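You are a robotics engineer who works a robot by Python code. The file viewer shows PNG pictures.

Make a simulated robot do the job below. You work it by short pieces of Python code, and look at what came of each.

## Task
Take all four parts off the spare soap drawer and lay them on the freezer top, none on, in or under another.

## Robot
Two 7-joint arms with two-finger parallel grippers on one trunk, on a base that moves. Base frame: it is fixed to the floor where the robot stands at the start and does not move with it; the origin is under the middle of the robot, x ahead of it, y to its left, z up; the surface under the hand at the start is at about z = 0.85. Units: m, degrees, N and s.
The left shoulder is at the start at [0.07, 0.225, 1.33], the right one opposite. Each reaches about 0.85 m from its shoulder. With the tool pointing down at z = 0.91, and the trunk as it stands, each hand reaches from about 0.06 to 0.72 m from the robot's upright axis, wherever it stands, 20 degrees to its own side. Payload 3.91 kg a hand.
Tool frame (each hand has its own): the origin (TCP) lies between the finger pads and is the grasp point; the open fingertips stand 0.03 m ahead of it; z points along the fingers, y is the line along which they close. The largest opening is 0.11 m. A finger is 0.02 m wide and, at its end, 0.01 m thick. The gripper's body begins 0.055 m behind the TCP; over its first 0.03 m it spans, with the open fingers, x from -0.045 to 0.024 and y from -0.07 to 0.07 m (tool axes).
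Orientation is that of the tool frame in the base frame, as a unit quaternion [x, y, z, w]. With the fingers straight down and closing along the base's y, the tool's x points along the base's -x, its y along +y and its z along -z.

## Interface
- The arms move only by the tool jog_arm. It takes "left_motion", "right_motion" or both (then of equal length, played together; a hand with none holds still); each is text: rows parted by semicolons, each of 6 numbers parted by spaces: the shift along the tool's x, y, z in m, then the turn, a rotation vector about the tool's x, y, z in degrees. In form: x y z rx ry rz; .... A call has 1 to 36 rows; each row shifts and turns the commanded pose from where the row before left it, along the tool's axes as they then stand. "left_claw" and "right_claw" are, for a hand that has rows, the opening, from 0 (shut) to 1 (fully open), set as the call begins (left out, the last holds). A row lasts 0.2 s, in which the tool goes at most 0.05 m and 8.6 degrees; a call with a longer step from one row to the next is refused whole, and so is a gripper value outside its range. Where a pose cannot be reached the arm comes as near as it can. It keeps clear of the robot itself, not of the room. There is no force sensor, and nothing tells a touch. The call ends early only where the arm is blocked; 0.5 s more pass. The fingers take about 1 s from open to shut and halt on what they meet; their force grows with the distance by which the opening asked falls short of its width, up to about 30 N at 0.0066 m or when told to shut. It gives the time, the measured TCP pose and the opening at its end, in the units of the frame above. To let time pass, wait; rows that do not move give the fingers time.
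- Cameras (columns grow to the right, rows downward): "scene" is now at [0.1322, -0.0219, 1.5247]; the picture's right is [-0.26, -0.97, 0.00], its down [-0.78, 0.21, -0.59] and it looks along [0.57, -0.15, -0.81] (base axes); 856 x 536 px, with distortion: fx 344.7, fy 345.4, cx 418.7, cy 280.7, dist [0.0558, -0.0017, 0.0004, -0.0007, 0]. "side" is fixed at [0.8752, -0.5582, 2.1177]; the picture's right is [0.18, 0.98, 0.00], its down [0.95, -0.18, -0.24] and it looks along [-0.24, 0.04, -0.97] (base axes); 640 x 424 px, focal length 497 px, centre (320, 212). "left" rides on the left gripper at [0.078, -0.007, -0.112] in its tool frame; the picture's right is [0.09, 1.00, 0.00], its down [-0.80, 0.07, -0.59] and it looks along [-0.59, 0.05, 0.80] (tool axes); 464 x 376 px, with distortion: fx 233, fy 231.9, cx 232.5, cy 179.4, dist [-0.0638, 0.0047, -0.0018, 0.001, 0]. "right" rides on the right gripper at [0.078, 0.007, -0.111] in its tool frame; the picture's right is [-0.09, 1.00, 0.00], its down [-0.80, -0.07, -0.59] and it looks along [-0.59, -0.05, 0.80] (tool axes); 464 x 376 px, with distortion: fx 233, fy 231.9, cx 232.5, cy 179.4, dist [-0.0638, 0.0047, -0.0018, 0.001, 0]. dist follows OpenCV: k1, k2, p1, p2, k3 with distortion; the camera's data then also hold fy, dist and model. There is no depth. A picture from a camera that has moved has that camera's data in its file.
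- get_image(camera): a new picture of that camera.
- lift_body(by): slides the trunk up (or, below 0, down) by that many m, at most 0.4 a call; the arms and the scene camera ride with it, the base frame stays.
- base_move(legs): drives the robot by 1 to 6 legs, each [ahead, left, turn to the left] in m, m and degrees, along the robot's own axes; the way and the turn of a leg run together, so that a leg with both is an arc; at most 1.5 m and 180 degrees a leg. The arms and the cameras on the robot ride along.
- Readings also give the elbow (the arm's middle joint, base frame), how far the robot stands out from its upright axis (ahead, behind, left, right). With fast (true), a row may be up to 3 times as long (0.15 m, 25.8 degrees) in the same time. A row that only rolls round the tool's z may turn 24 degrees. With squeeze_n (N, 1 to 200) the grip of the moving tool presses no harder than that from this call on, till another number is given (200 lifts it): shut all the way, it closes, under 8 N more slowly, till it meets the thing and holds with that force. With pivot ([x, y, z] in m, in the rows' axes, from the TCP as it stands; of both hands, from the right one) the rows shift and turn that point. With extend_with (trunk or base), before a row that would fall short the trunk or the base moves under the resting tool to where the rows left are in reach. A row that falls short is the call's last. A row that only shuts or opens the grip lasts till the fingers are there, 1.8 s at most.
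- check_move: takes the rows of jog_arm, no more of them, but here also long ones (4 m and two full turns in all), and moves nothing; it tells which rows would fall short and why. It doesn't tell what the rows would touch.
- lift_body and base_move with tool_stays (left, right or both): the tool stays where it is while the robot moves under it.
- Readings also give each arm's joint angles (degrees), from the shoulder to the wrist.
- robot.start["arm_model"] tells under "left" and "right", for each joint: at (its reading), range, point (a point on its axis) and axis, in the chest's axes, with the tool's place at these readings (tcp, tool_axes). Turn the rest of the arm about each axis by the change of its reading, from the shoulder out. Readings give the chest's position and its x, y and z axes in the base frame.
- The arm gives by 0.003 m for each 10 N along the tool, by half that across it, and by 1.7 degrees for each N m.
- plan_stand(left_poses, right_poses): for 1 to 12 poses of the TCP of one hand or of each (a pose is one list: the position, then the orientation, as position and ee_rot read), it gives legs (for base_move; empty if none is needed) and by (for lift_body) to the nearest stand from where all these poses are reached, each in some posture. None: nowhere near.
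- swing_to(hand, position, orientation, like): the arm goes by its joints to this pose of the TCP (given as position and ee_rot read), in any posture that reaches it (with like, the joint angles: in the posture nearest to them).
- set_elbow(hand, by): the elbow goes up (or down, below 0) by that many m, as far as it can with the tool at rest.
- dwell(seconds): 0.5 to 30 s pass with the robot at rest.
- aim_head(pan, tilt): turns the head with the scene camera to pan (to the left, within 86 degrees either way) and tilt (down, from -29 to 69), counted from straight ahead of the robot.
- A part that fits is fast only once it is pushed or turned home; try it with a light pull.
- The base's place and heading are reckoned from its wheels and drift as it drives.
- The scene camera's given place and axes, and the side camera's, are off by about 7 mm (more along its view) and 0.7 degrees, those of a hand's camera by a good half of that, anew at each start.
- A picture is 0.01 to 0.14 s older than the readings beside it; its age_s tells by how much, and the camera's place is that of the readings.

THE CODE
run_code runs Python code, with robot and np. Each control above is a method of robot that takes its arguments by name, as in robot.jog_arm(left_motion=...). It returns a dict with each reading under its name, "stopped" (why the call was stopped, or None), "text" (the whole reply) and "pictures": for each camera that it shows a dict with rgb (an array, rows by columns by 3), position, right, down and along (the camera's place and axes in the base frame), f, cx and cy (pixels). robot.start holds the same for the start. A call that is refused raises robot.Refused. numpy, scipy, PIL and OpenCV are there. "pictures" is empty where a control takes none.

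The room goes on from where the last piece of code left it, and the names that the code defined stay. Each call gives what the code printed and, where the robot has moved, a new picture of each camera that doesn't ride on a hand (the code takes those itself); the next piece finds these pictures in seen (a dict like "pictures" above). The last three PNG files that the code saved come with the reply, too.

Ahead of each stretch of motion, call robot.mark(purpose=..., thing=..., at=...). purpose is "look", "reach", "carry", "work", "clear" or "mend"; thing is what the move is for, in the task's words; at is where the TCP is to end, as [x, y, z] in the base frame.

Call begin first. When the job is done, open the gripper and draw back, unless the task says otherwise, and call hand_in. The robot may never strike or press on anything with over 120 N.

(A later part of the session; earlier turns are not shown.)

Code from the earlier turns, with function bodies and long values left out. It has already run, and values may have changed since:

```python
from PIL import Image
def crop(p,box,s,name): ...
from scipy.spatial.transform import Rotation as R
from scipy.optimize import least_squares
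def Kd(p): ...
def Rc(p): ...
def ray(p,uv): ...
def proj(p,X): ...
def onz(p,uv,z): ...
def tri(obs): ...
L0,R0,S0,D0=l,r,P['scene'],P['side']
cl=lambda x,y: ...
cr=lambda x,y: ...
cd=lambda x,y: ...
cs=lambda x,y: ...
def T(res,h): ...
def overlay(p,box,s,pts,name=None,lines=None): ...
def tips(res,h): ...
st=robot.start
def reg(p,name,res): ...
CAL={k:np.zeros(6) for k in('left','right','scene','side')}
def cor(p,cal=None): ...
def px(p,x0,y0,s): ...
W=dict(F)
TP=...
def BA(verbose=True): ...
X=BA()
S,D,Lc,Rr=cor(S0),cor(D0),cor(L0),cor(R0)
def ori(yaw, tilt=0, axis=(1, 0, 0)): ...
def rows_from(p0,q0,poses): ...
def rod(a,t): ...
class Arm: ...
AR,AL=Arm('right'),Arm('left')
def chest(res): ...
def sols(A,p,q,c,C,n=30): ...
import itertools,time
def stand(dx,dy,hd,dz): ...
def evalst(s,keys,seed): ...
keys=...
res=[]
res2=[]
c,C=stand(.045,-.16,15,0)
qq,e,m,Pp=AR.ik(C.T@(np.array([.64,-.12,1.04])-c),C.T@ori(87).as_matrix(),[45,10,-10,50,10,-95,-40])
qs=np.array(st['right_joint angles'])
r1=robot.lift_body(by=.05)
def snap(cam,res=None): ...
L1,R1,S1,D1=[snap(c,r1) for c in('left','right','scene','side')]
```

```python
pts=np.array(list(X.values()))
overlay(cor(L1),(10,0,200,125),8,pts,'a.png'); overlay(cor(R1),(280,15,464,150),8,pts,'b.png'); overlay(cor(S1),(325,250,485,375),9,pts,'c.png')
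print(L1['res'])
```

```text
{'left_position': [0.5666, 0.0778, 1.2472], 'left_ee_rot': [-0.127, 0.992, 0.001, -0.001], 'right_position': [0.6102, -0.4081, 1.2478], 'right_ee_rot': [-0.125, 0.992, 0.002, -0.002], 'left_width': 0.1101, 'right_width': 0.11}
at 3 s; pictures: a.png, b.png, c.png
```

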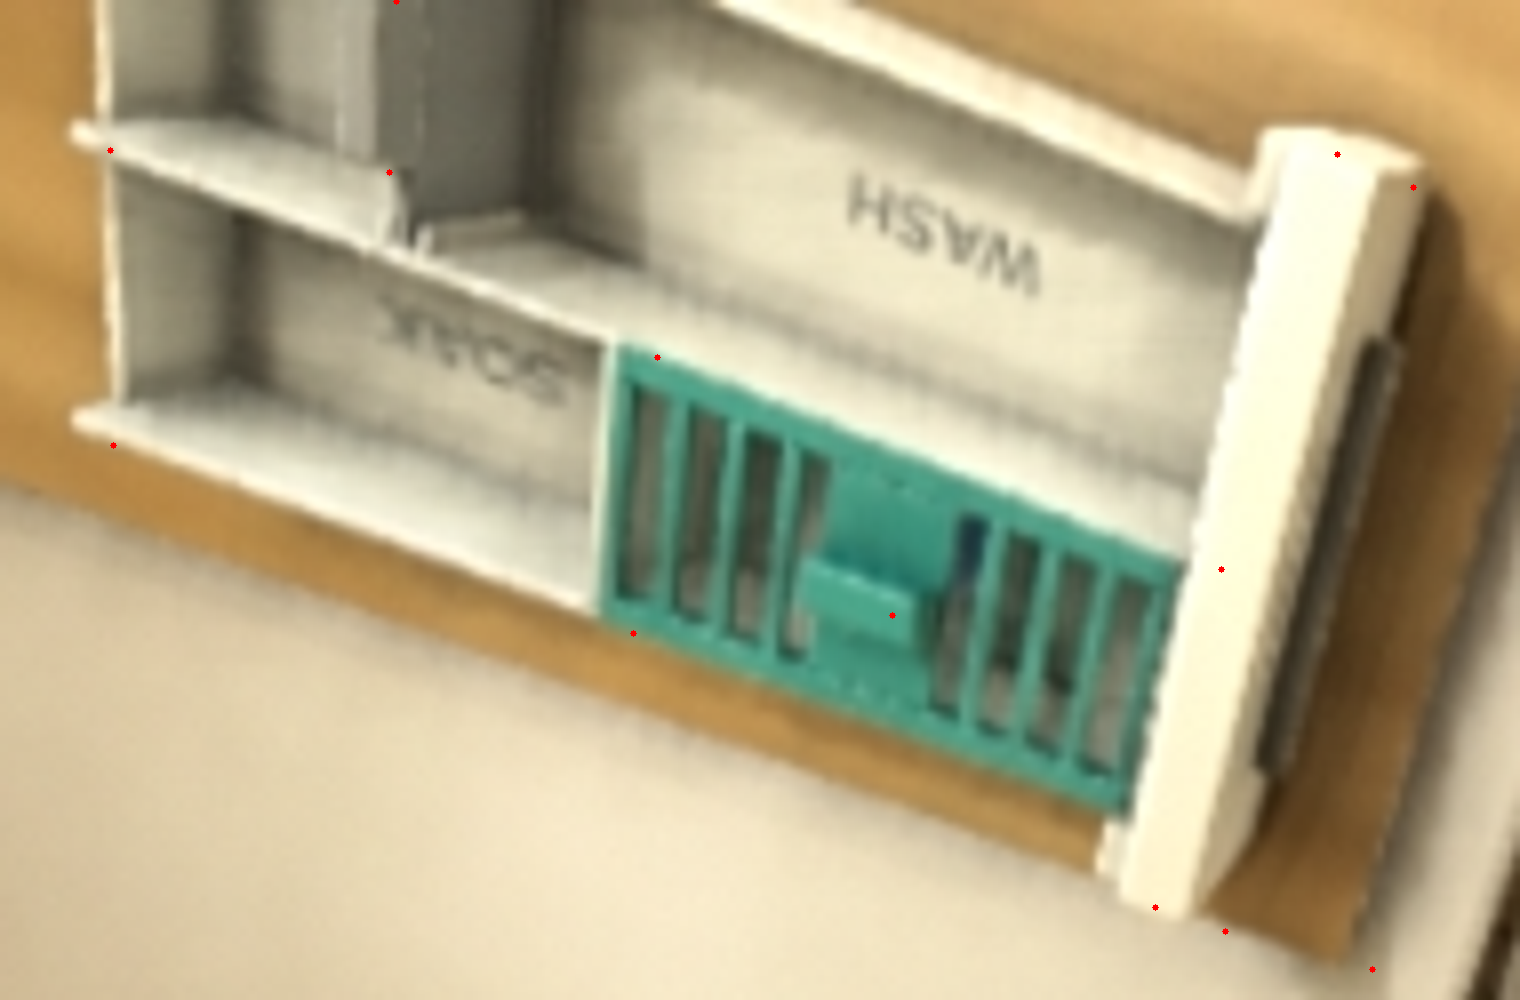

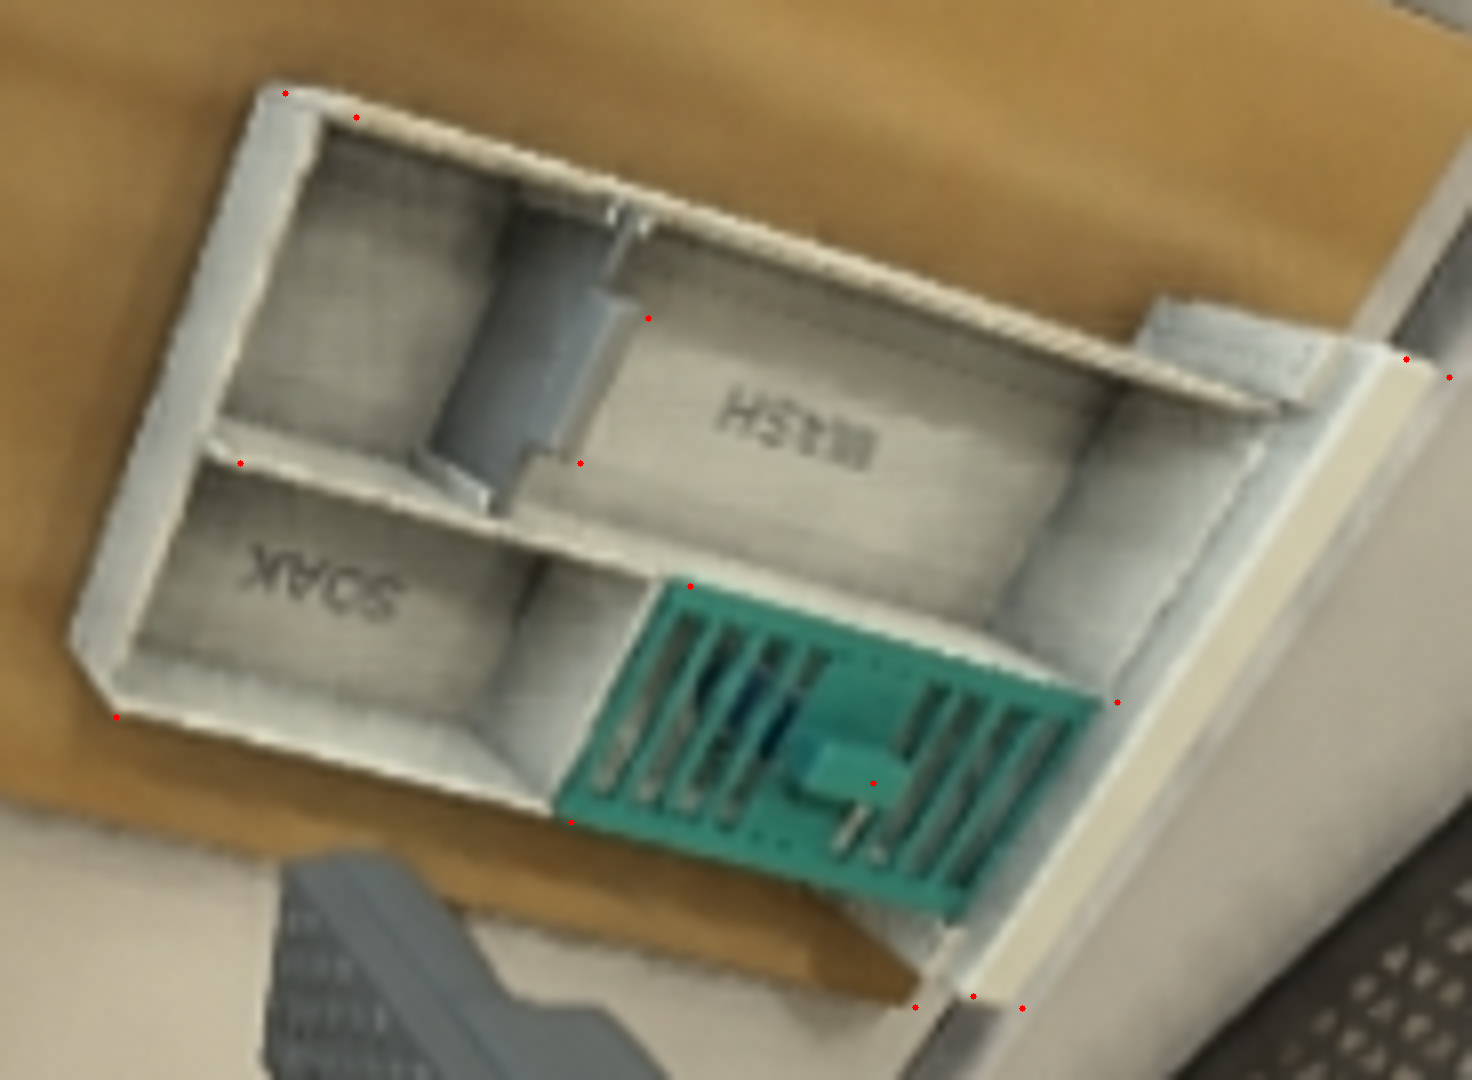

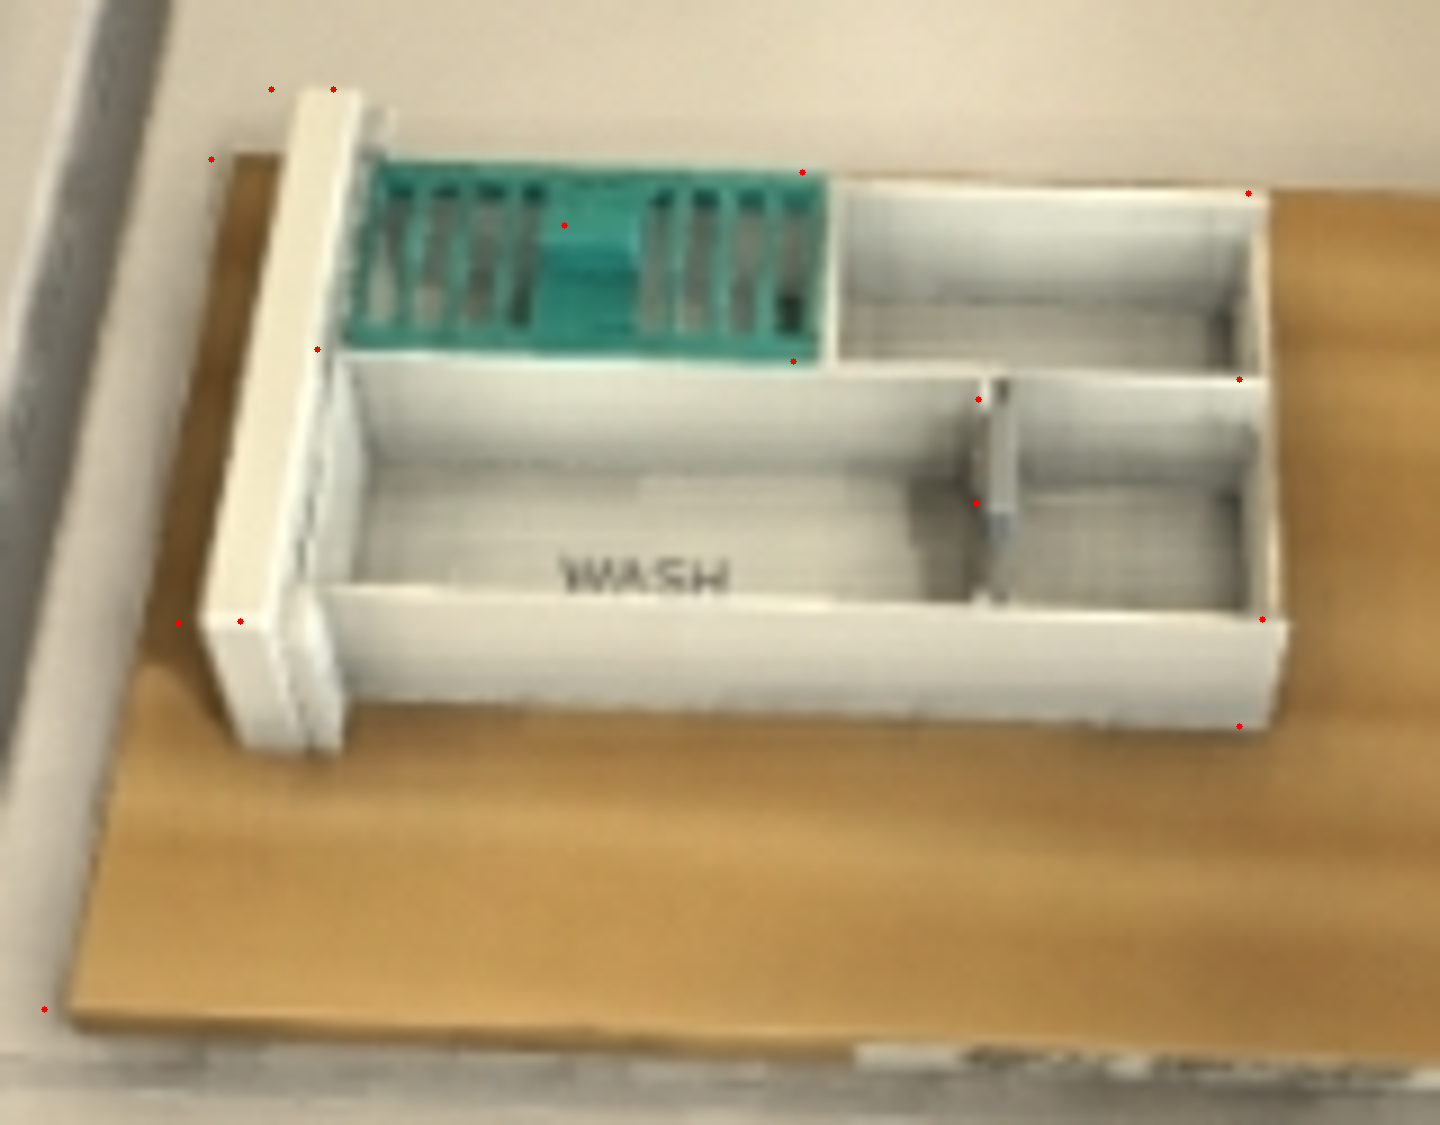

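```python
CAL['drift']=np.zeros(6)
def cor(p,cal=None,drift=True):
    cal=cal or CAL; c=cal[p['name']]; M=Rc(p); q=dict(p)
    pos=np.array(p['position'])+M.T@c[:3]; M2=R.from_rotvec(c[3:]).as_matrix()@M
    if drift and (p.get('ep',0)==0 or p['name']=='side'):
        Rd=R.from_rotvec(cal['drift'][3:]).as_matrix(); pos=Rd@pos+cal['drift'][:3]; M2=M2@Rd.T
    q['position']=pos; q['right'],q['down'],q['along']=M2; return q
def BA(verbose=True):
    names=list(CAL); N=6*len(names); wn=list(W); sn=sorted({t[1] for t in TP if isinstance(t[1],str)})
    X0=[tri([(cor(p),uv) for p,uv in W[k]])[0] for k in wn]
    x0=np.concatenate([np.concatenate([CAL[n] for n in names]),np.ravel(X0),np.ravel([[.022,y,-.0626] for y in(-.046,-.025,.025,.046)])])
    def un(x):
        cal={n:x[6*i:6*i+6] for i,n in enumerate(names)}; X=x[N:N+3*len(wn)].reshape(-1,3); S=x[N+3*len(wn):].reshape(-1,3); return cal,dict(zip(wn,X)),dict(zip(sn,S))
    def fn(x):
        cal,X,S=un(x); r=[]; cache={}
        def C(p,dr=True):
            if (id(p),dr) not in cache: cache[id(p),dr]=cor(p,cal,dr)
            return cache[id(p),dr]
        for k in wn:
            for p,uv in W[k]: r+=list((proj(C(p),X[k])[0]-uv)/.7)
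        for h,pt,(p,uv),s in TP:
            o,q=T(p['res'],h); r+=list((proj(C(p,p.get('ep',0)==1),o+q.apply(S[pt] if isinstance(pt,str) else pt))[0]-uv)/s)
        for n in names:
            if n=='drift': r+=list(cal[n]/np.array([.01,.01,.0003,.0005,.0005,.02])); continue
            k=.55 if n in('left','right') else 1
            r+=list(cal[n][:3]/(np.array([.007,.007,.01])*k))+list(cal[n][3:]/(np.radians(.7)*k))
        return np.array(r)
    so=least_squares(fn,x0,loss='soft_l1',x_scale=.001,max_nfev=15)
    cal,X,S=un(so.x); CAL.update(cal)
    if verbose:
        print('rms',np.sqrt(np.mean(so.fun**2)))
        for n in names: print(n,cal[n][:3],np.degrees(cal[n][3:]))
        for k in wn: print(k,X[k],np.round([np.linalg.norm(proj(cor(p),X[k])[0]-uv) for p,uv in W[k]],1))
    return X
a=px(L1,10,0,8); b=px(R1,280,15,8); c=px(S1,325,250,9)
W['gtab']+=[a(860,602),b(855,773),c(592,226)]
W['g_corner_near_back']+=[a(618,340),b(668,574),c(820,364)]
W['g_corner_far_back']+=[a(598,615),b(550,812),c(828,176)]
W['g_corner_near_front']+=[b(1102,704),c(340,348)]
W['back_near_top']+=[b(325,115),c(1288,622)]
W['back_far_top']=[cl(145,765),cr(112,797),cs(658,147),a(72,420),b(112,706),c(1270,190)]
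W['back_mid_top']+=[a(72,130),b(208,447),c(1268,380)]
W['panel_near_out']+=[a(1382,172),b(1434,368),c(202,622)]
W['panel_near_in']+=[b(1392,348),c(265,622)]
W['panel_far_out']+=[a(1186,922),b(1012,1008),c(302,90)]
W['panel_far_in']+=[a(1122,898),b(962,994),c(360,92)]
W['divtab_near']+=[b(630,305),c(1003,510)]
W['divtab_far']+=[a(355,158),b(563,455),c(1003,400)]
W['back_near_bot']+=[b(263,85),c(1266,728)]
W['board_far_left']+=[a(1342,965),b(902,1008),c(234,156)]
W['board_near_left']+=[c(70,1010)]
W['board_far_right']+=[px(R1,0,0,2)(1262-928,178)]
X=BA()
```

```text
rms 0.5670769187738681
left [-0.0007 -0.0027  0.0035] [ 0.4043 -0.1846 -0.2528]
right [-0.0008  0.0058  0.0017] [ 0.1882 -0.2143 -0.4125]
scene [ 0.003   0.0084 -0.0123] [ 0.3846 -0.7298 -0.5978]
side [ 0.      0.0003 -0.0003] [-0.0901  0.1216 -0.3584]
drift [ 0.0002 -0.0036  0.0003] [-0.0024 -0.035  -0.2641]
gtab [ 0.6399 -0.102   0.938 ] [0.3 0.5 0.3 0.7 0.1 0.4 0.2]
g_corner_near_back [ 0.6074 -0.1603  0.9222] [0.4 0.5 0.7 0.5 0.4 0.2 0.1]
g_corner_far_back [ 0.6663 -0.1636  0.9239] [0.6 0.1 0.1 0.3 0.2 0.2]
g_corner_near_front [ 0.6137 -0.0386  0.9232] [0.3 0.1 0.4 0.7 0.2]
back_near_top [ 0.5329 -0.2722  0.9177] [0.3 0.9 0.4 0.9 0. ]
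back_far_top [ 0.6597 -0.2797  0.9213] [0.4 0.1 0.7 0.6 0.2 0.5]
back_mid_top [ 0.6009 -0.2741  0.9194] [0.3 0.6 0.8 0.7 0.2 0.8 0.4]
panel_near_out [ 0.529  -0.0139  0.9336] [0.5 0.7 0.3 0.8 0.1 0.1 0.3]
panel_near_in [ 0.5279 -0.0287  0.9355] [0.2 0.3 0.6 0.5 0.3 0.1]
panel_far_out [ 0.6908 -0.0231  0.9335] [1.  0.3 0.1 0.2 0.8 0.9 0.4]
panel_far_in [ 0.6897 -0.0392  0.9339] [0.2 0.2 0.2 0.4 0.3 0.7 0.4]
divtab_near [ 0.555  -0.2033  0.9366] [0.2 0.4 1.1 0.3 0.3]
divtab_far [ 0.5853 -0.2052  0.9371] [0.4 0.7 1.2 0.2 0.5 0.1]
back_near_bot [ 0.5302 -0.2719  0.8674] [0.2 0.6 0.3 0.2]
board_near_right [ 0.4303 -0.5143  0.8684] [1.  0.4 0.8]
board_far_right [ 0.6898 -0.532   0.8618] [0.3 0.2 0.2 0.2]
board_far_left [0.7217 0.0072 0.8651] [0.4 0.4 0.8 0.4 0.3 0.2]
board_near_left [0.4636 0.0229 0.8642] [0.1 0.  0.1]
at 3 s; pictures: none, as the robot has not moved
```

```python
c,C=chest(r1); tgt=np.array([.64,-.102,1.04]); Qg=ori(87.0)
qq,e,m,Pp=AR.ik(C.T@(tgt-c),C.T@Qg.as_matrix(),[45,10,-10,50,10,-95,-40]);print(qq,e,m)
robot.mark(purpose='reach',thing='green grille of the soap drawer',at=[.64,-.102,.956])
try:
    r2=robot.swing_to(hand='right',position=tgt.tolist(),orientation=Qg.as_quat().tolist(),like=qq.round(1).tolist()); print(r2['text'])
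    R2=snap('right',r2); overlay(cor(R2),(0,0,464,260),3.5,np.array(list(X.values())),'a.png')
except robot.Refused as ex: print('refused',ex)
```

```text
[  34.7036   -6.9679  -16.0696   71.7987   11.9179 -107.261   -66.7437] 2.838813647879433e-16 7.739016360104756
time: 11.1
left_position: [0.5651, 0.079, 1.2485]
left_ee_rot: [-0.126, 0.992, 0.001, 0.0]
left_width: 0.1101
left_joint angles: [120.3, 15.4, -114.9, 73.3, -83.6, 32.2, 143.3]
left_elbow: [0.2909, 0.1978, 1.5217]
right_position: [0.6398, -0.0999, 1.0392]
right_ee_rot: [-0.689, 0.725, 0.0, 0.001]
right_width: 0.11
right_joint angles: [33.0, -7.7, -13.5, 74.1, 3.6, -107.5, -60.6]
right_elbow: [0.3306, -0.2746, 1.1397]
trunk travel left (down, up): [-0.875, 0.065]
robot x, y, heading: [0.043, -0.1622, 14.5]
stands out: [0.661, 0.265, 0.367, 0.286]
chest position: [0.053, -0.1621, 1.3783]
chest axes: [[0.968, 0.2509, -0.0048], [-0.2509, 0.968, -0.0003], [0.0046, 0.0015, 1.0]]
head pan, tilt: [-14.9, 53.8]
at 11 s; pictures: scene, side, a.png
```

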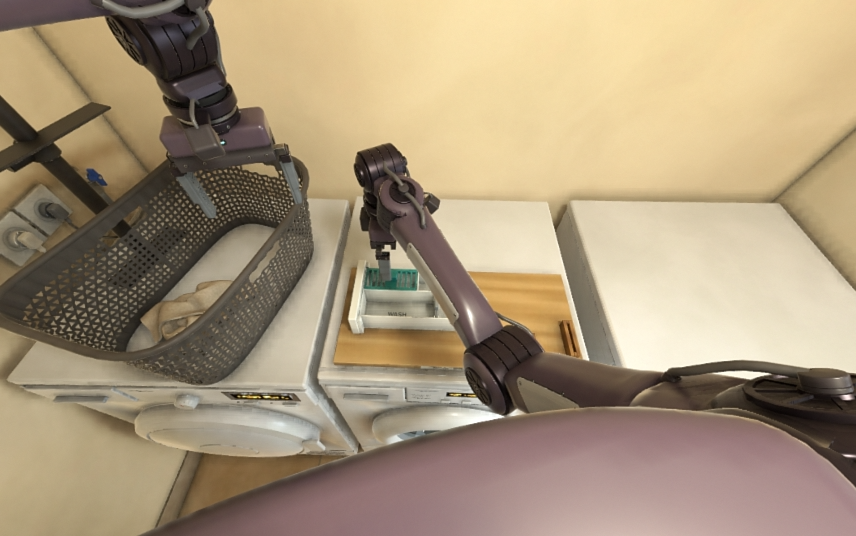

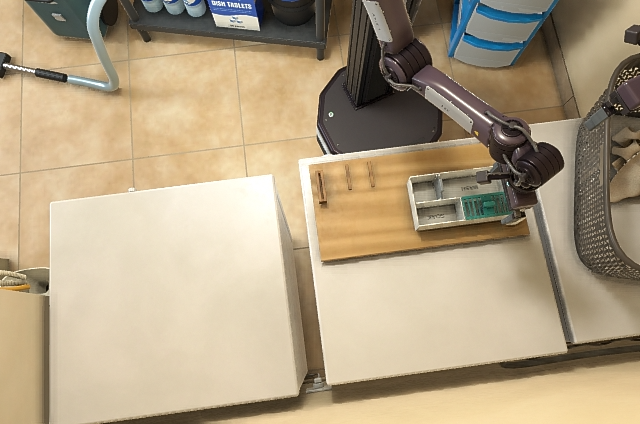

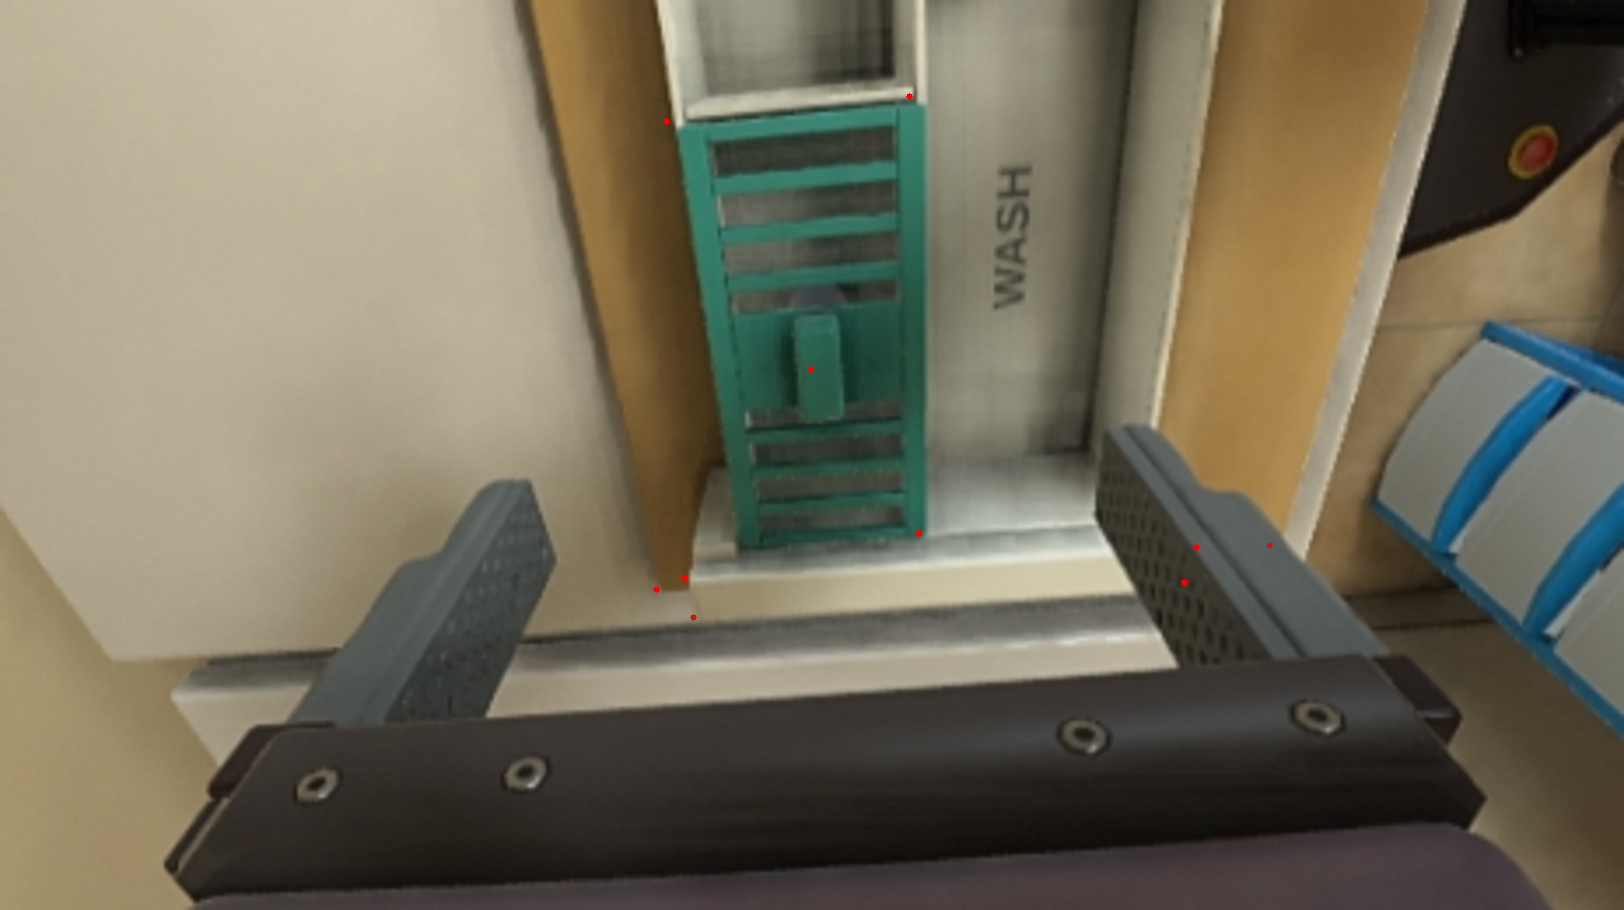

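```python
a=px(R2,0,0,3.5)
W['gtab']+=[a(820,372)]; W['g_corner_near_back']+=[a(925,103)]; W['g_corner_far_back']+=[a(678,127)]; W['g_corner_near_front']+=[a(925,535)]
W['panel_far_in']+=[a(690,580)]; W['panel_far_out']+=[a(700,622)]; W['board_far_left']+=[a(662,590)]
X=BA()
overlay(cor(R2),(180,20,290,180),8,np.array(list(X.values())),'a.png')
for u in[(820,372),(800,322),(838,320),(805,422),(843,420)]: print(onz(cor(R2),a(*u)[1],X['gtab'][2]))
```

```text
rms 0.5866486158178426
left [-0.001  -0.002   0.0031] [ 0.0662 -0.2906 -0.3044]
right [-0.0013  0.0065  0.0013] [-0.0858 -0.3876 -0.3785]
scene [ 0.005   0.0056 -0.0136] [ 0.6881 -0.576  -0.526 ]
side [-0.0001  0.0028  0.0011] [-0.2589  0.074  -0.1785]
drift [ 0.0002 -0.0042  0.0004] [-0.0041 -0.0528 -0.2686]
gtab [ 0.6372 -0.1018  0.939 ] [0.3 0.5 0.2 0.8 0.2 0.3 0.3 0.2]
g_corner_near_back [ 0.6043 -0.1596  0.9239] [0.6 1.  0.3 0.5 0.5 0.6 0.2 1. ]
g_corner_far_back [ 0.6636 -0.1629  0.9248] [0.5 0.2 0.2 0.5 0.4 0.1 0.4]
g_corner_near_front [ 0.6111 -0.0386  0.9242] [0.3 0.  0.4 0.7 0.2 0.2]
back_near_top [ 0.5307 -0.272   0.9188] [0.3 0.8 0.4 0.9 0.1]
back_far_top [ 0.6574 -0.2793  0.9217] [0.4 0.1 0.7 0.7 0.3 0.6]
back_mid_top [ 0.5986 -0.2738  0.9201] [0.3 0.6 0.8 0.6 0.2 0.7 0.5]
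panel_near_out [ 0.5266 -0.014   0.9351] [0.3 0.6 0.3 0.7 0.1 0.2 0.2]
panel_near_in [ 0.5254 -0.0288  0.9371] [0.3 0.3 0.6 0.4 0.4 0. ]
panel_far_out [ 0.6878 -0.0227  0.9347] [0.9 0.4 0.1 0.2 0.9 0.8 0.6 0.3]
panel_far_in [ 0.6872 -0.039   0.9347] [0.1 0.2 0.1 0.4 0.3 0.8 0.4 0.3]
divtab_near [ 0.5528 -0.2031  0.9375] [0.2 0.4 1.1 0.3 0.2]
divtab_far [ 0.5831 -0.205   0.9379] [0.4 0.7 1.3 0.2 0.5 0.2]
back_near_bot [ 0.5278 -0.2717  0.8685] [0.2 0.6 0.3 0.2]
board_near_right [ 0.4287 -0.5143  0.8689] [1.  0.4 1. ]
board_far_right [ 0.6881 -0.5313  0.8611] [0.3 0.1 0.2 0.1]
board_far_left [0.7185 0.0073 0.8656] [0.4 0.2 0.7 0.4 0.4 0.2 0.3]
board_near_left [0.4608 0.0227 0.8658] [0.2 0.  0.1]
[ 0.6371 -0.1017  0.939 ]
[ 0.6404 -0.1155  0.939 ]
[ 0.6307 -0.1146  0.939 ]
[ 0.6431 -0.0883  0.939 ]
[ 0.6326 -0.0874  0.939 ]
at 11 s; pictures: a.png
```

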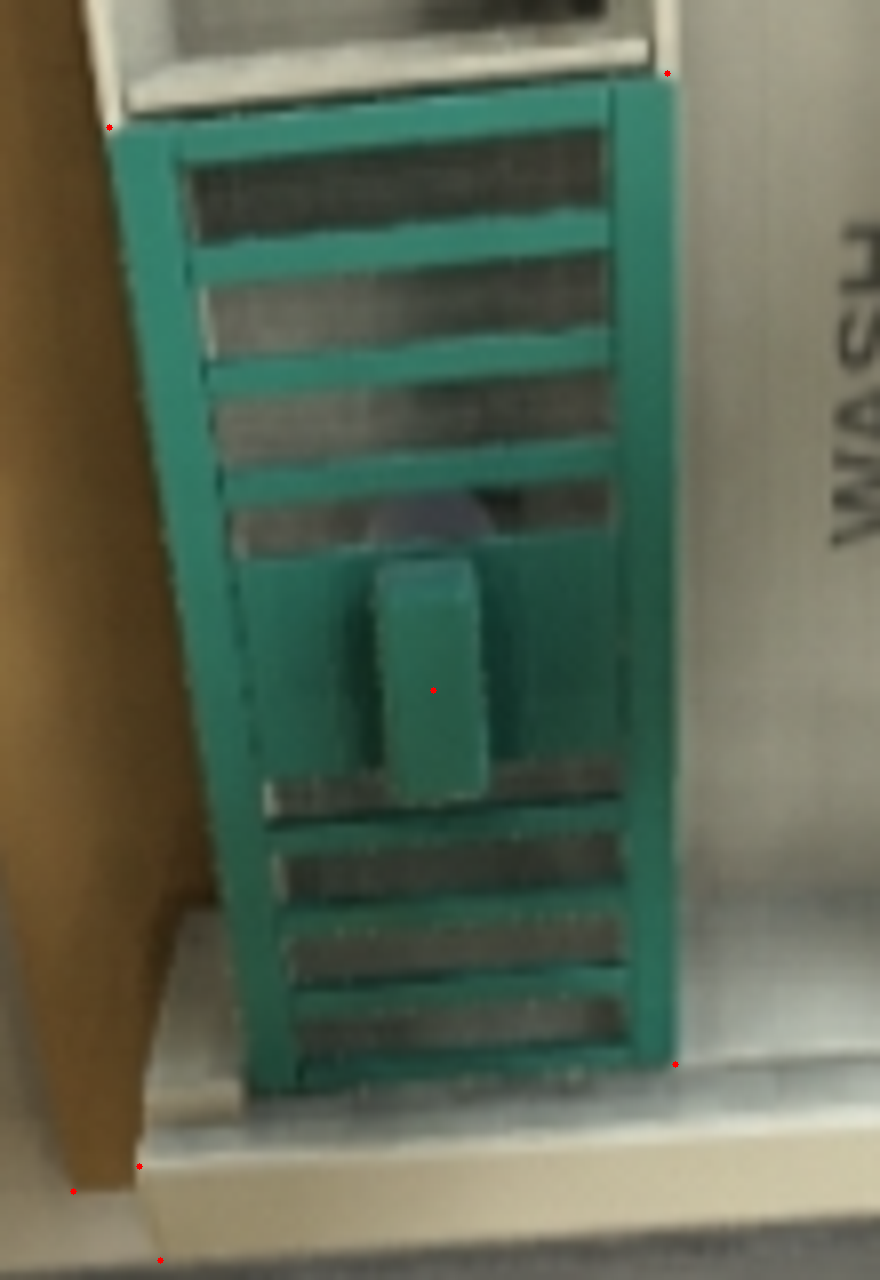

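```python
from scipy.spatial.transform import Slerp
cur=r2
def mkpath(p0,q0,wps,v=.045,w=8.,v0=.015,v1=.008,rad=.04):
    Ps=[np.array(p0,float)]+[np.array(p,float) for p,q in wps]; Qs=[q0]+[q for p,q in wps]
    dP=[];dQ=[]   # dense polyline with rounded corners
    def mix(A,B,t): return A[0]+(B[0]-A[0])*t, A[1]*R.from_rotvec((A[1].inv()*B[1]).as_rotvec()*t)
    N=list(zip(Ps,Qs)); dense=[N[0]]; start=N[0]
    for i in range(1,len(N)):
        if i<len(N)-1:
            la=np.linalg.norm(Ps[i]-Ps[i-1]); lb=np.linalg.norm(Ps[i+1]-Ps[i]); rr=rad[i-1] if np.ndim(rad) else rad
            A=mix(N[i],N[i-1],min(.5,rr/max(la,1e-6))); B=mix(N[i],N[i+1],min(.5,rr/max(lb,1e-6)))
            dense+=[mix(start,A,t) for t in np.linspace(0,1,30)[1:]]
            dense+=[mix(mix(A,N[i],t),mix(N[i],B,t),t) for t in np.linspace(0,1,15)[1:]]; start=B
        else: dense+=[mix(start,N[i],t) for t in np.linspace(0,1,30)[1:]]
    ds=[max(np.linalg.norm(b[0]-a[0]),np.degrees((a[1].inv()*b[1]).magnitude())*v/w,1e-9) for a,b in zip(dense,dense[1:])]
    s=np.r_[0,np.cumsum(ds)]; Ltot=s[-1]
    n=1
    while True:
        k=np.arange(n); stp=np.minimum(v,np.minimum(v0*1.7**k,v1*1.7**(n-1-k)))
        if stp.sum()>=Ltot: break
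        n+=1
    ss=np.cumsum(stp)*Ltot/stp.sum(); out=[]
    for x in ss:
        i=min(np.searchsorted(s,x,side='right')-1,len(ds)-1); out.append(mix(dense[i],dense[i+1],min(1,(x-s[i])/ds[i])))
    return out
def brief(res,h='right'):
    p,q=T(res,h); print('t',res['time'],h,p,'z-axis',q.apply([0,0,1]).round(3),'y-axis',q.apply([0,1,0]).round(3),'w',res[h+'_width'],'j',res[h+'_joint angles'],'elbow',res[h+'_elbow'],'stopped',res['stopped'])
def go(wps,h='right',claw=None,check=False,sq=None,**kw):
    global cur
    p0,q0=T(cur,h); ps=mkpath(p0,q0,wps,**kw); rows=rows_from(p0,q0,ps)
    if check: print(len(ps),'rows:',robot.check_move(**{h+'_motion':rows})['text']); return ps
    a={h+'_motion':rows}
    if claw is not None: a[h+'_claw']=claw
    if sq is not None: a['squeeze_n']=sq
    cur=robot.jog_arm(**a); brief(cur,h)
    extra=[x for x in cur['text'].split('\n') if x.split(':')[0] not in cur]
    if extra: print(extra)
    return cur
def grip(claw,h='right',sq=None):
    global cur
    a={h+'_motion':'0 0 0 0 0 0',h+'_claw':claw}
    if sq is not None: a['squeeze_n']=sq
    cur=robot.jog_arm(**a); brief(cur,h); return cur
Qg=ori(86.9)
go([([.637,-.1015,.99],Qg),([.637,-.1015,.957],Qg)],claw=.32,v=.025,v1=.006)
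R3=snap('right',cur); overlay(cor(R3),(130,30,340,220),6,[X['gtab'],X['g_corner_near_back'],X['g_corner_far_back']],'a.png',lines=tips(cur,'right'))
```

```text
t 12.5 right [ 0.6379 -0.1031  0.959 ] z-axis [-0.003  0.    -1.   ] y-axis [-0.998  0.057  0.003] w 0.0352 j [30.0, -7.4, -13.2, 65.6, 2.9, -96.2, -60.0] elbow [0.3197, -0.2818, 1.1319] stopped None
at 13 s; pictures: scene, side, a.png
```

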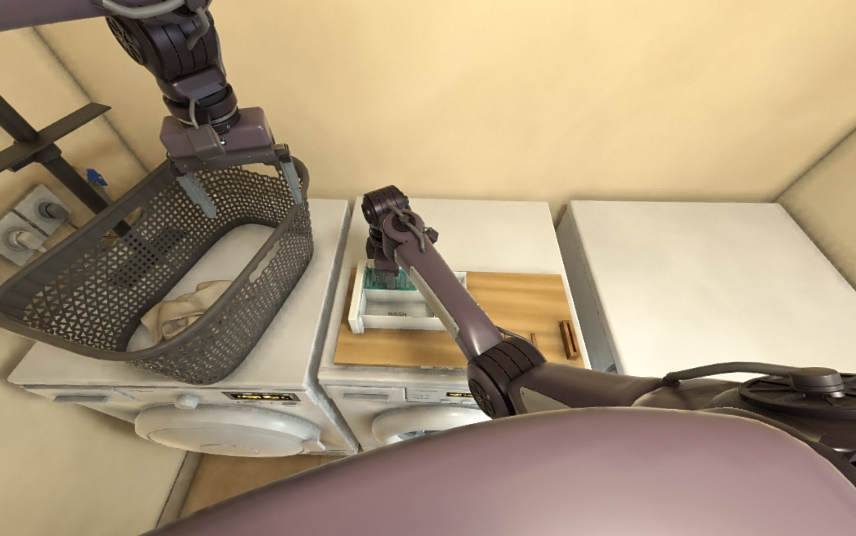

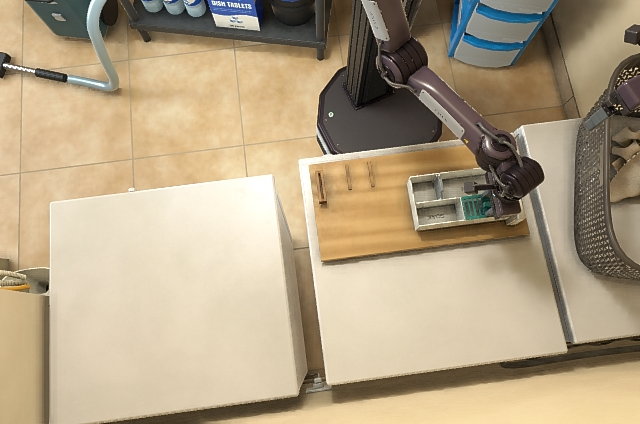

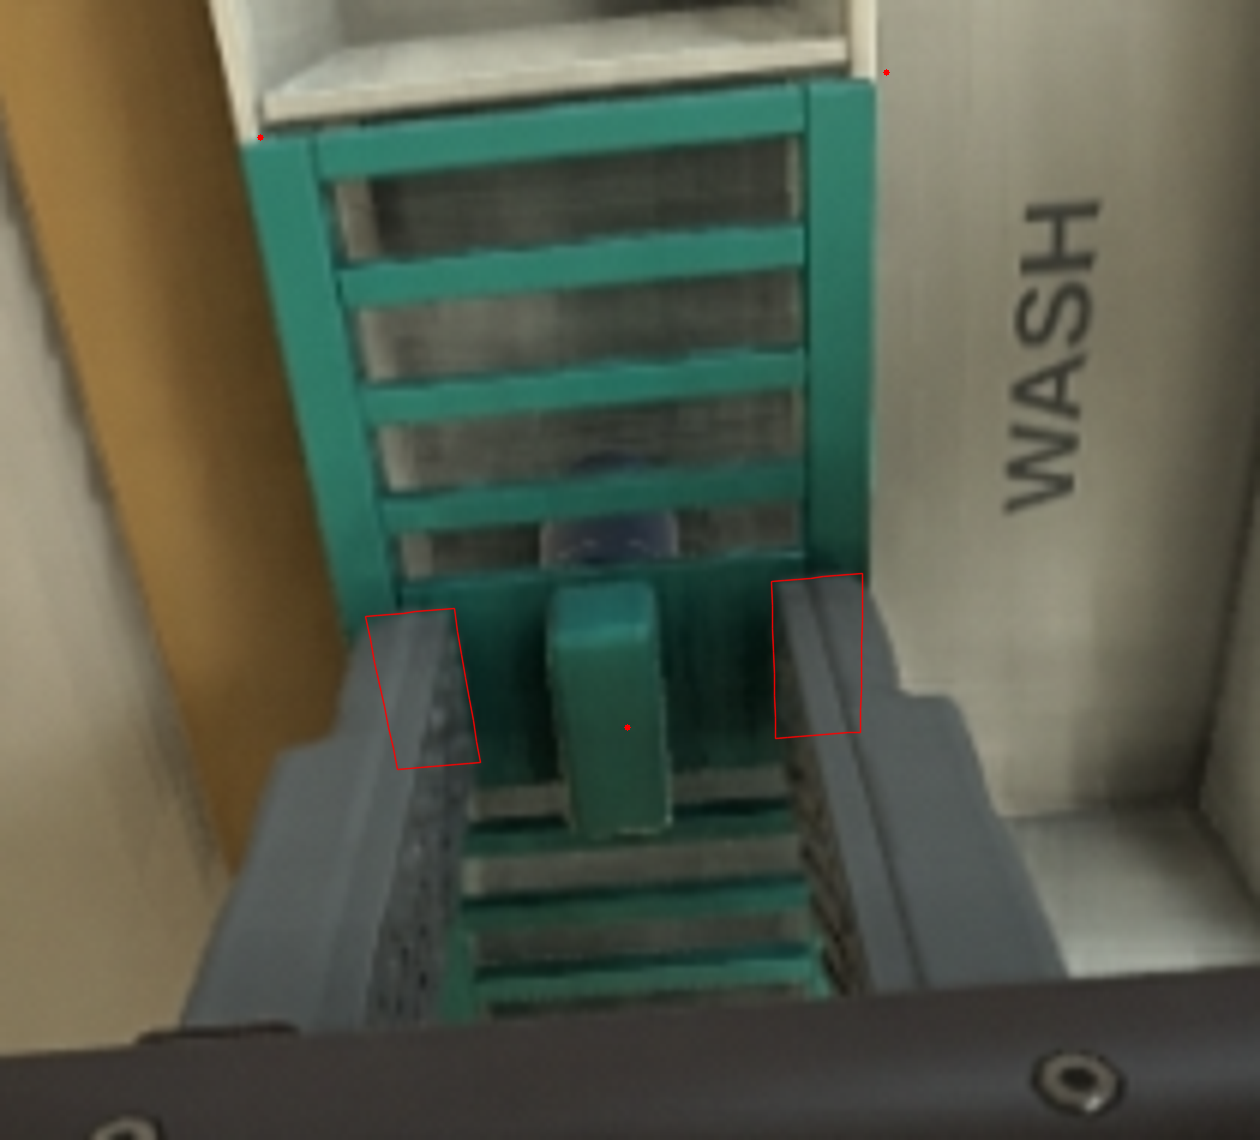

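```python
a=px(R3,130,30,6)
W['gtab']+=[a(612,735)]; W['g_corner_near_back']+=[a(875,78)]; W['g_corner_far_back']+=[a(243,146)]
CMD={'right':(np.array([.6372,-.1036,.9578]),Qg),'left':T(cur,'left')}
def go(wps,h='right',claw=None,check=False,sq=None,**kw):
    global cur
    p0,q0=CMD[h]; ps=mkpath(p0,q0,wps,**kw); rows=rows_from(p0,q0,ps)
    if check: print(len(ps),'rows:',robot.check_move(**{h+'_motion':rows})['text']); return ps
    a={h+'_motion':rows}
    if claw is not None: a[h+'_claw']=claw
    if sq is not None: a['squeeze_n']=sq
    cur=robot.jog_arm(**a); brief(cur,h); CMD[h]=ps[-1]
    print('   error mm',((T(cur,h)[0]-ps[-1][0])*1000).round(1),'deg',round(np.degrees((T(cur,h)[1].inv()*ps[-1][1]).magnitude()),2))
    extra=[x for x in cur['text'].split('\n') if x.split(':')[0] not in cur]
    if extra: print(extra)
    return cur
grip(0)
robot.mark(purpose='work',thing='green grille of the soap drawer',at=[.638,-.1035,.973])
go([([.6375,-.1036,.973],Qg)],v=.005,v0=.003,v1=.005)
R4=snap('right',cur); S4=snap('scene',cur)
overlay(cor(R4),(130,30,340,220),6,[X['gtab'],X['g_corner_near_back'],X['g_corner_far_back']],'a.png')
Image.fromarray(np.vstack([overlay(S1,(325,250,485,345),7,None),overlay(S4,(325,250,485,345),7,None)])).save('b.png')
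```

```text
t 13.3 right [ 0.6383 -0.1035  0.959 ] z-axis [-0.003  0.    -1.   ] y-axis [-0.998  0.057  0.003] w 0.0111 j [30.0, -7.4, -13.3, 65.5, 2.9, -96.2, -60.0] elbow [0.3197, -0.2818, 1.1319] stopped None
t 14.4 right [ 0.6371 -0.1034  0.9725] z-axis [ 0.003 -0.    -1.   ] y-axis [-0.998  0.057 -0.003] w 0.0111 j [29.8, -7.3, -13.3, 67.9, 2.7, -98.1, -59.9] elbow [0.317, -0.2821, 1.1332] stopped None
   error mm [-0.4  0.2 -0.5] deg 0.21
at 14 s; pictures: scene, side, a.png, b.png
```

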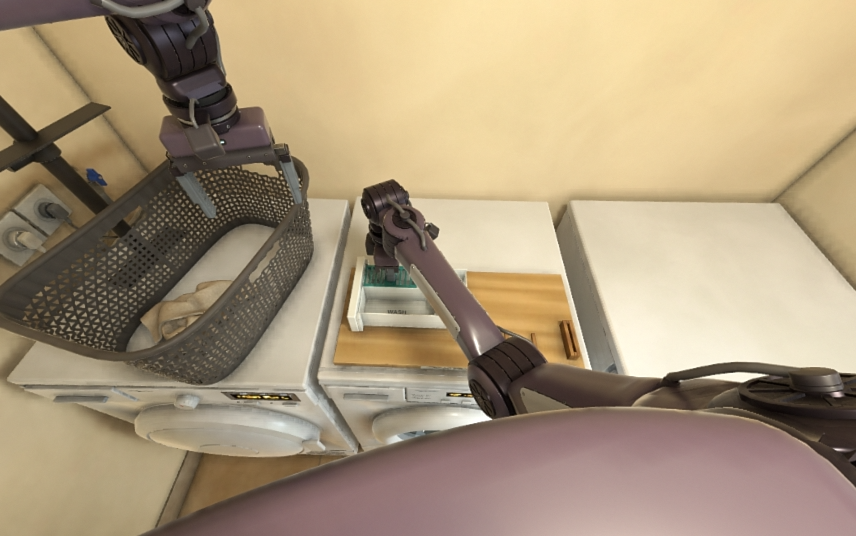

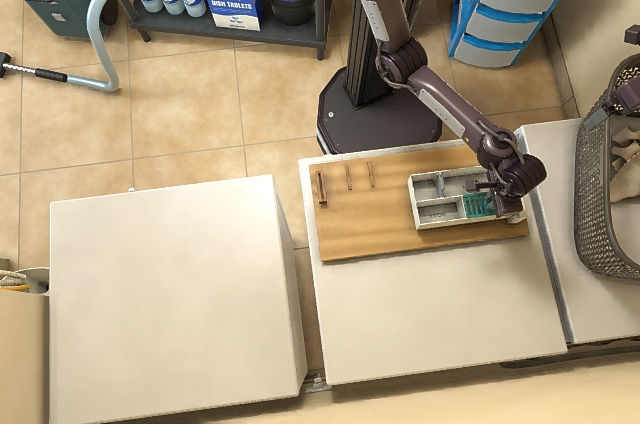

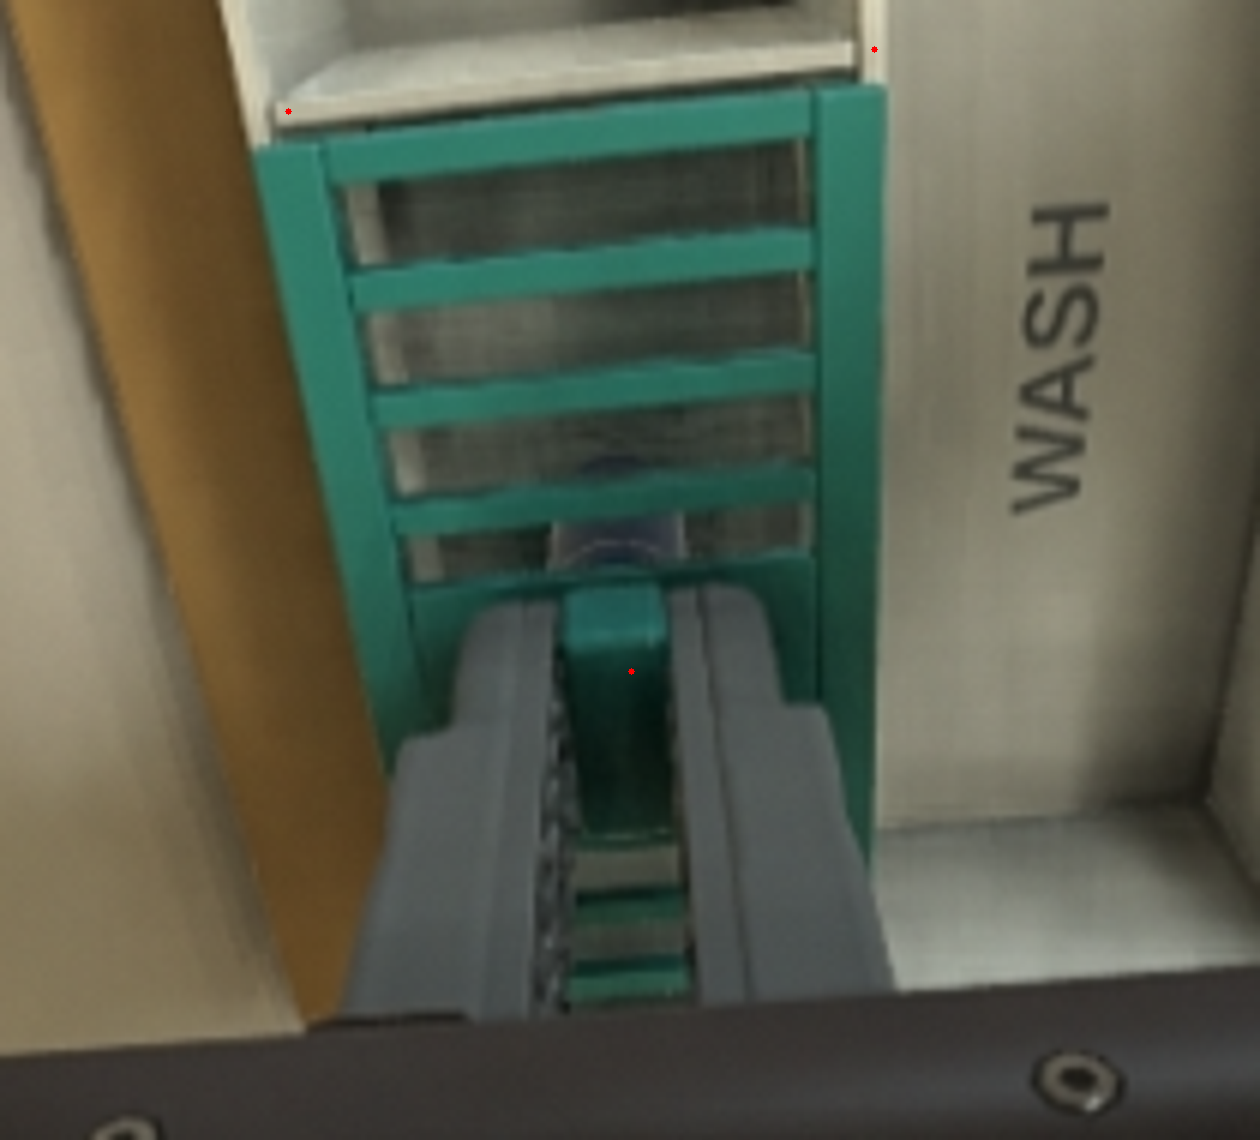

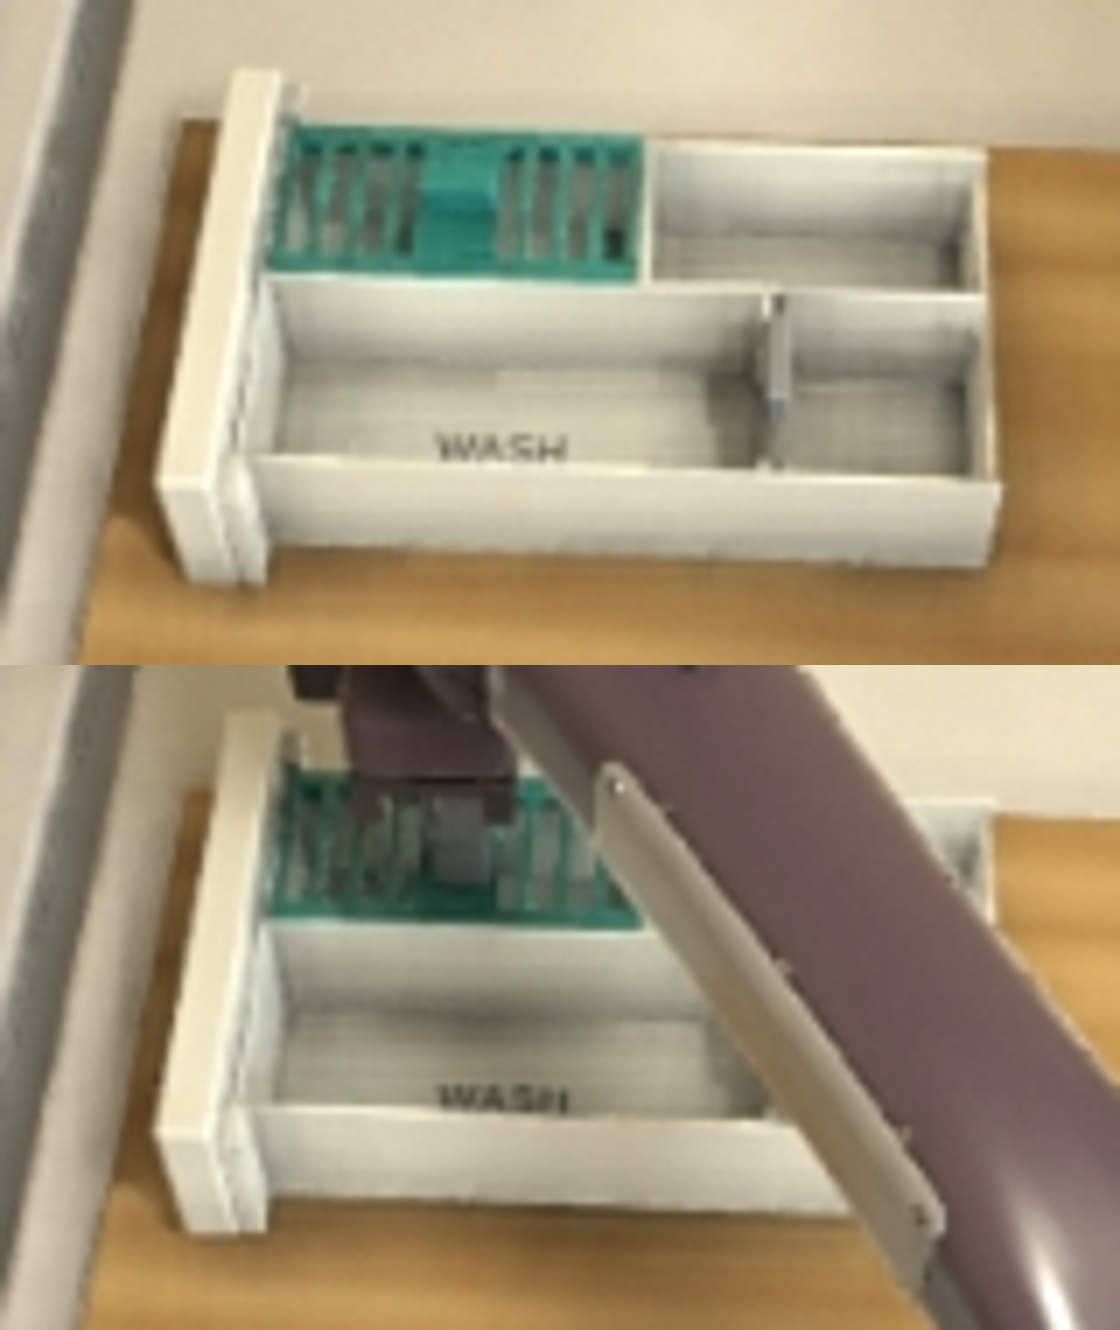

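```python
L4=snap('left',cur); D4=snap('side',cur)
def box(res,h,x,y,z):
    p,q=T(res,h); c=lambda i,j,k:p+q.apply([x[i],y[j],z[k]])
    return [[c(0,0,k),c(1,0,k),c(1,1,k),c(0,1,k),c(0,0,k)] for k in(0,1)]+[[c(i,j,0),c(i,j,1)] for i in(0,1) for j in(0,1)]
def gm(res,h): 
    s=1 if h=='right' else -1
    return box(res,h,(-.024,.024),(-.058,.058),(-.055,-.12))+box(res,h,(.06,.1),(s*.007-.02,s*.007+.02),(-.095,-.14))
crop(L4,(0,0,260,260),5,'a.png')
a=overlay(cor(S0,drift=False),(90,0,330,230),3.5,None,lines=gm(st,'left')); b=overlay(cor(S0,drift=False),(500,0,740,230),3.5,None,lines=gm(st,'right'))
Image.fromarray(np.hstack([a,b])).save('b.png')
a=overlay(cor(D4),(440,120,580,240),6,None,lines=gm(cur,'right')); b=overlay(cor(S4),(330,165,470,285),6,None,lines=gm(cur,'right'))
Image.fromarray(np.hstack([a,b])).save('c.png')
```

```text
at 14 s; pictures: a.png, b.png, c.png
```

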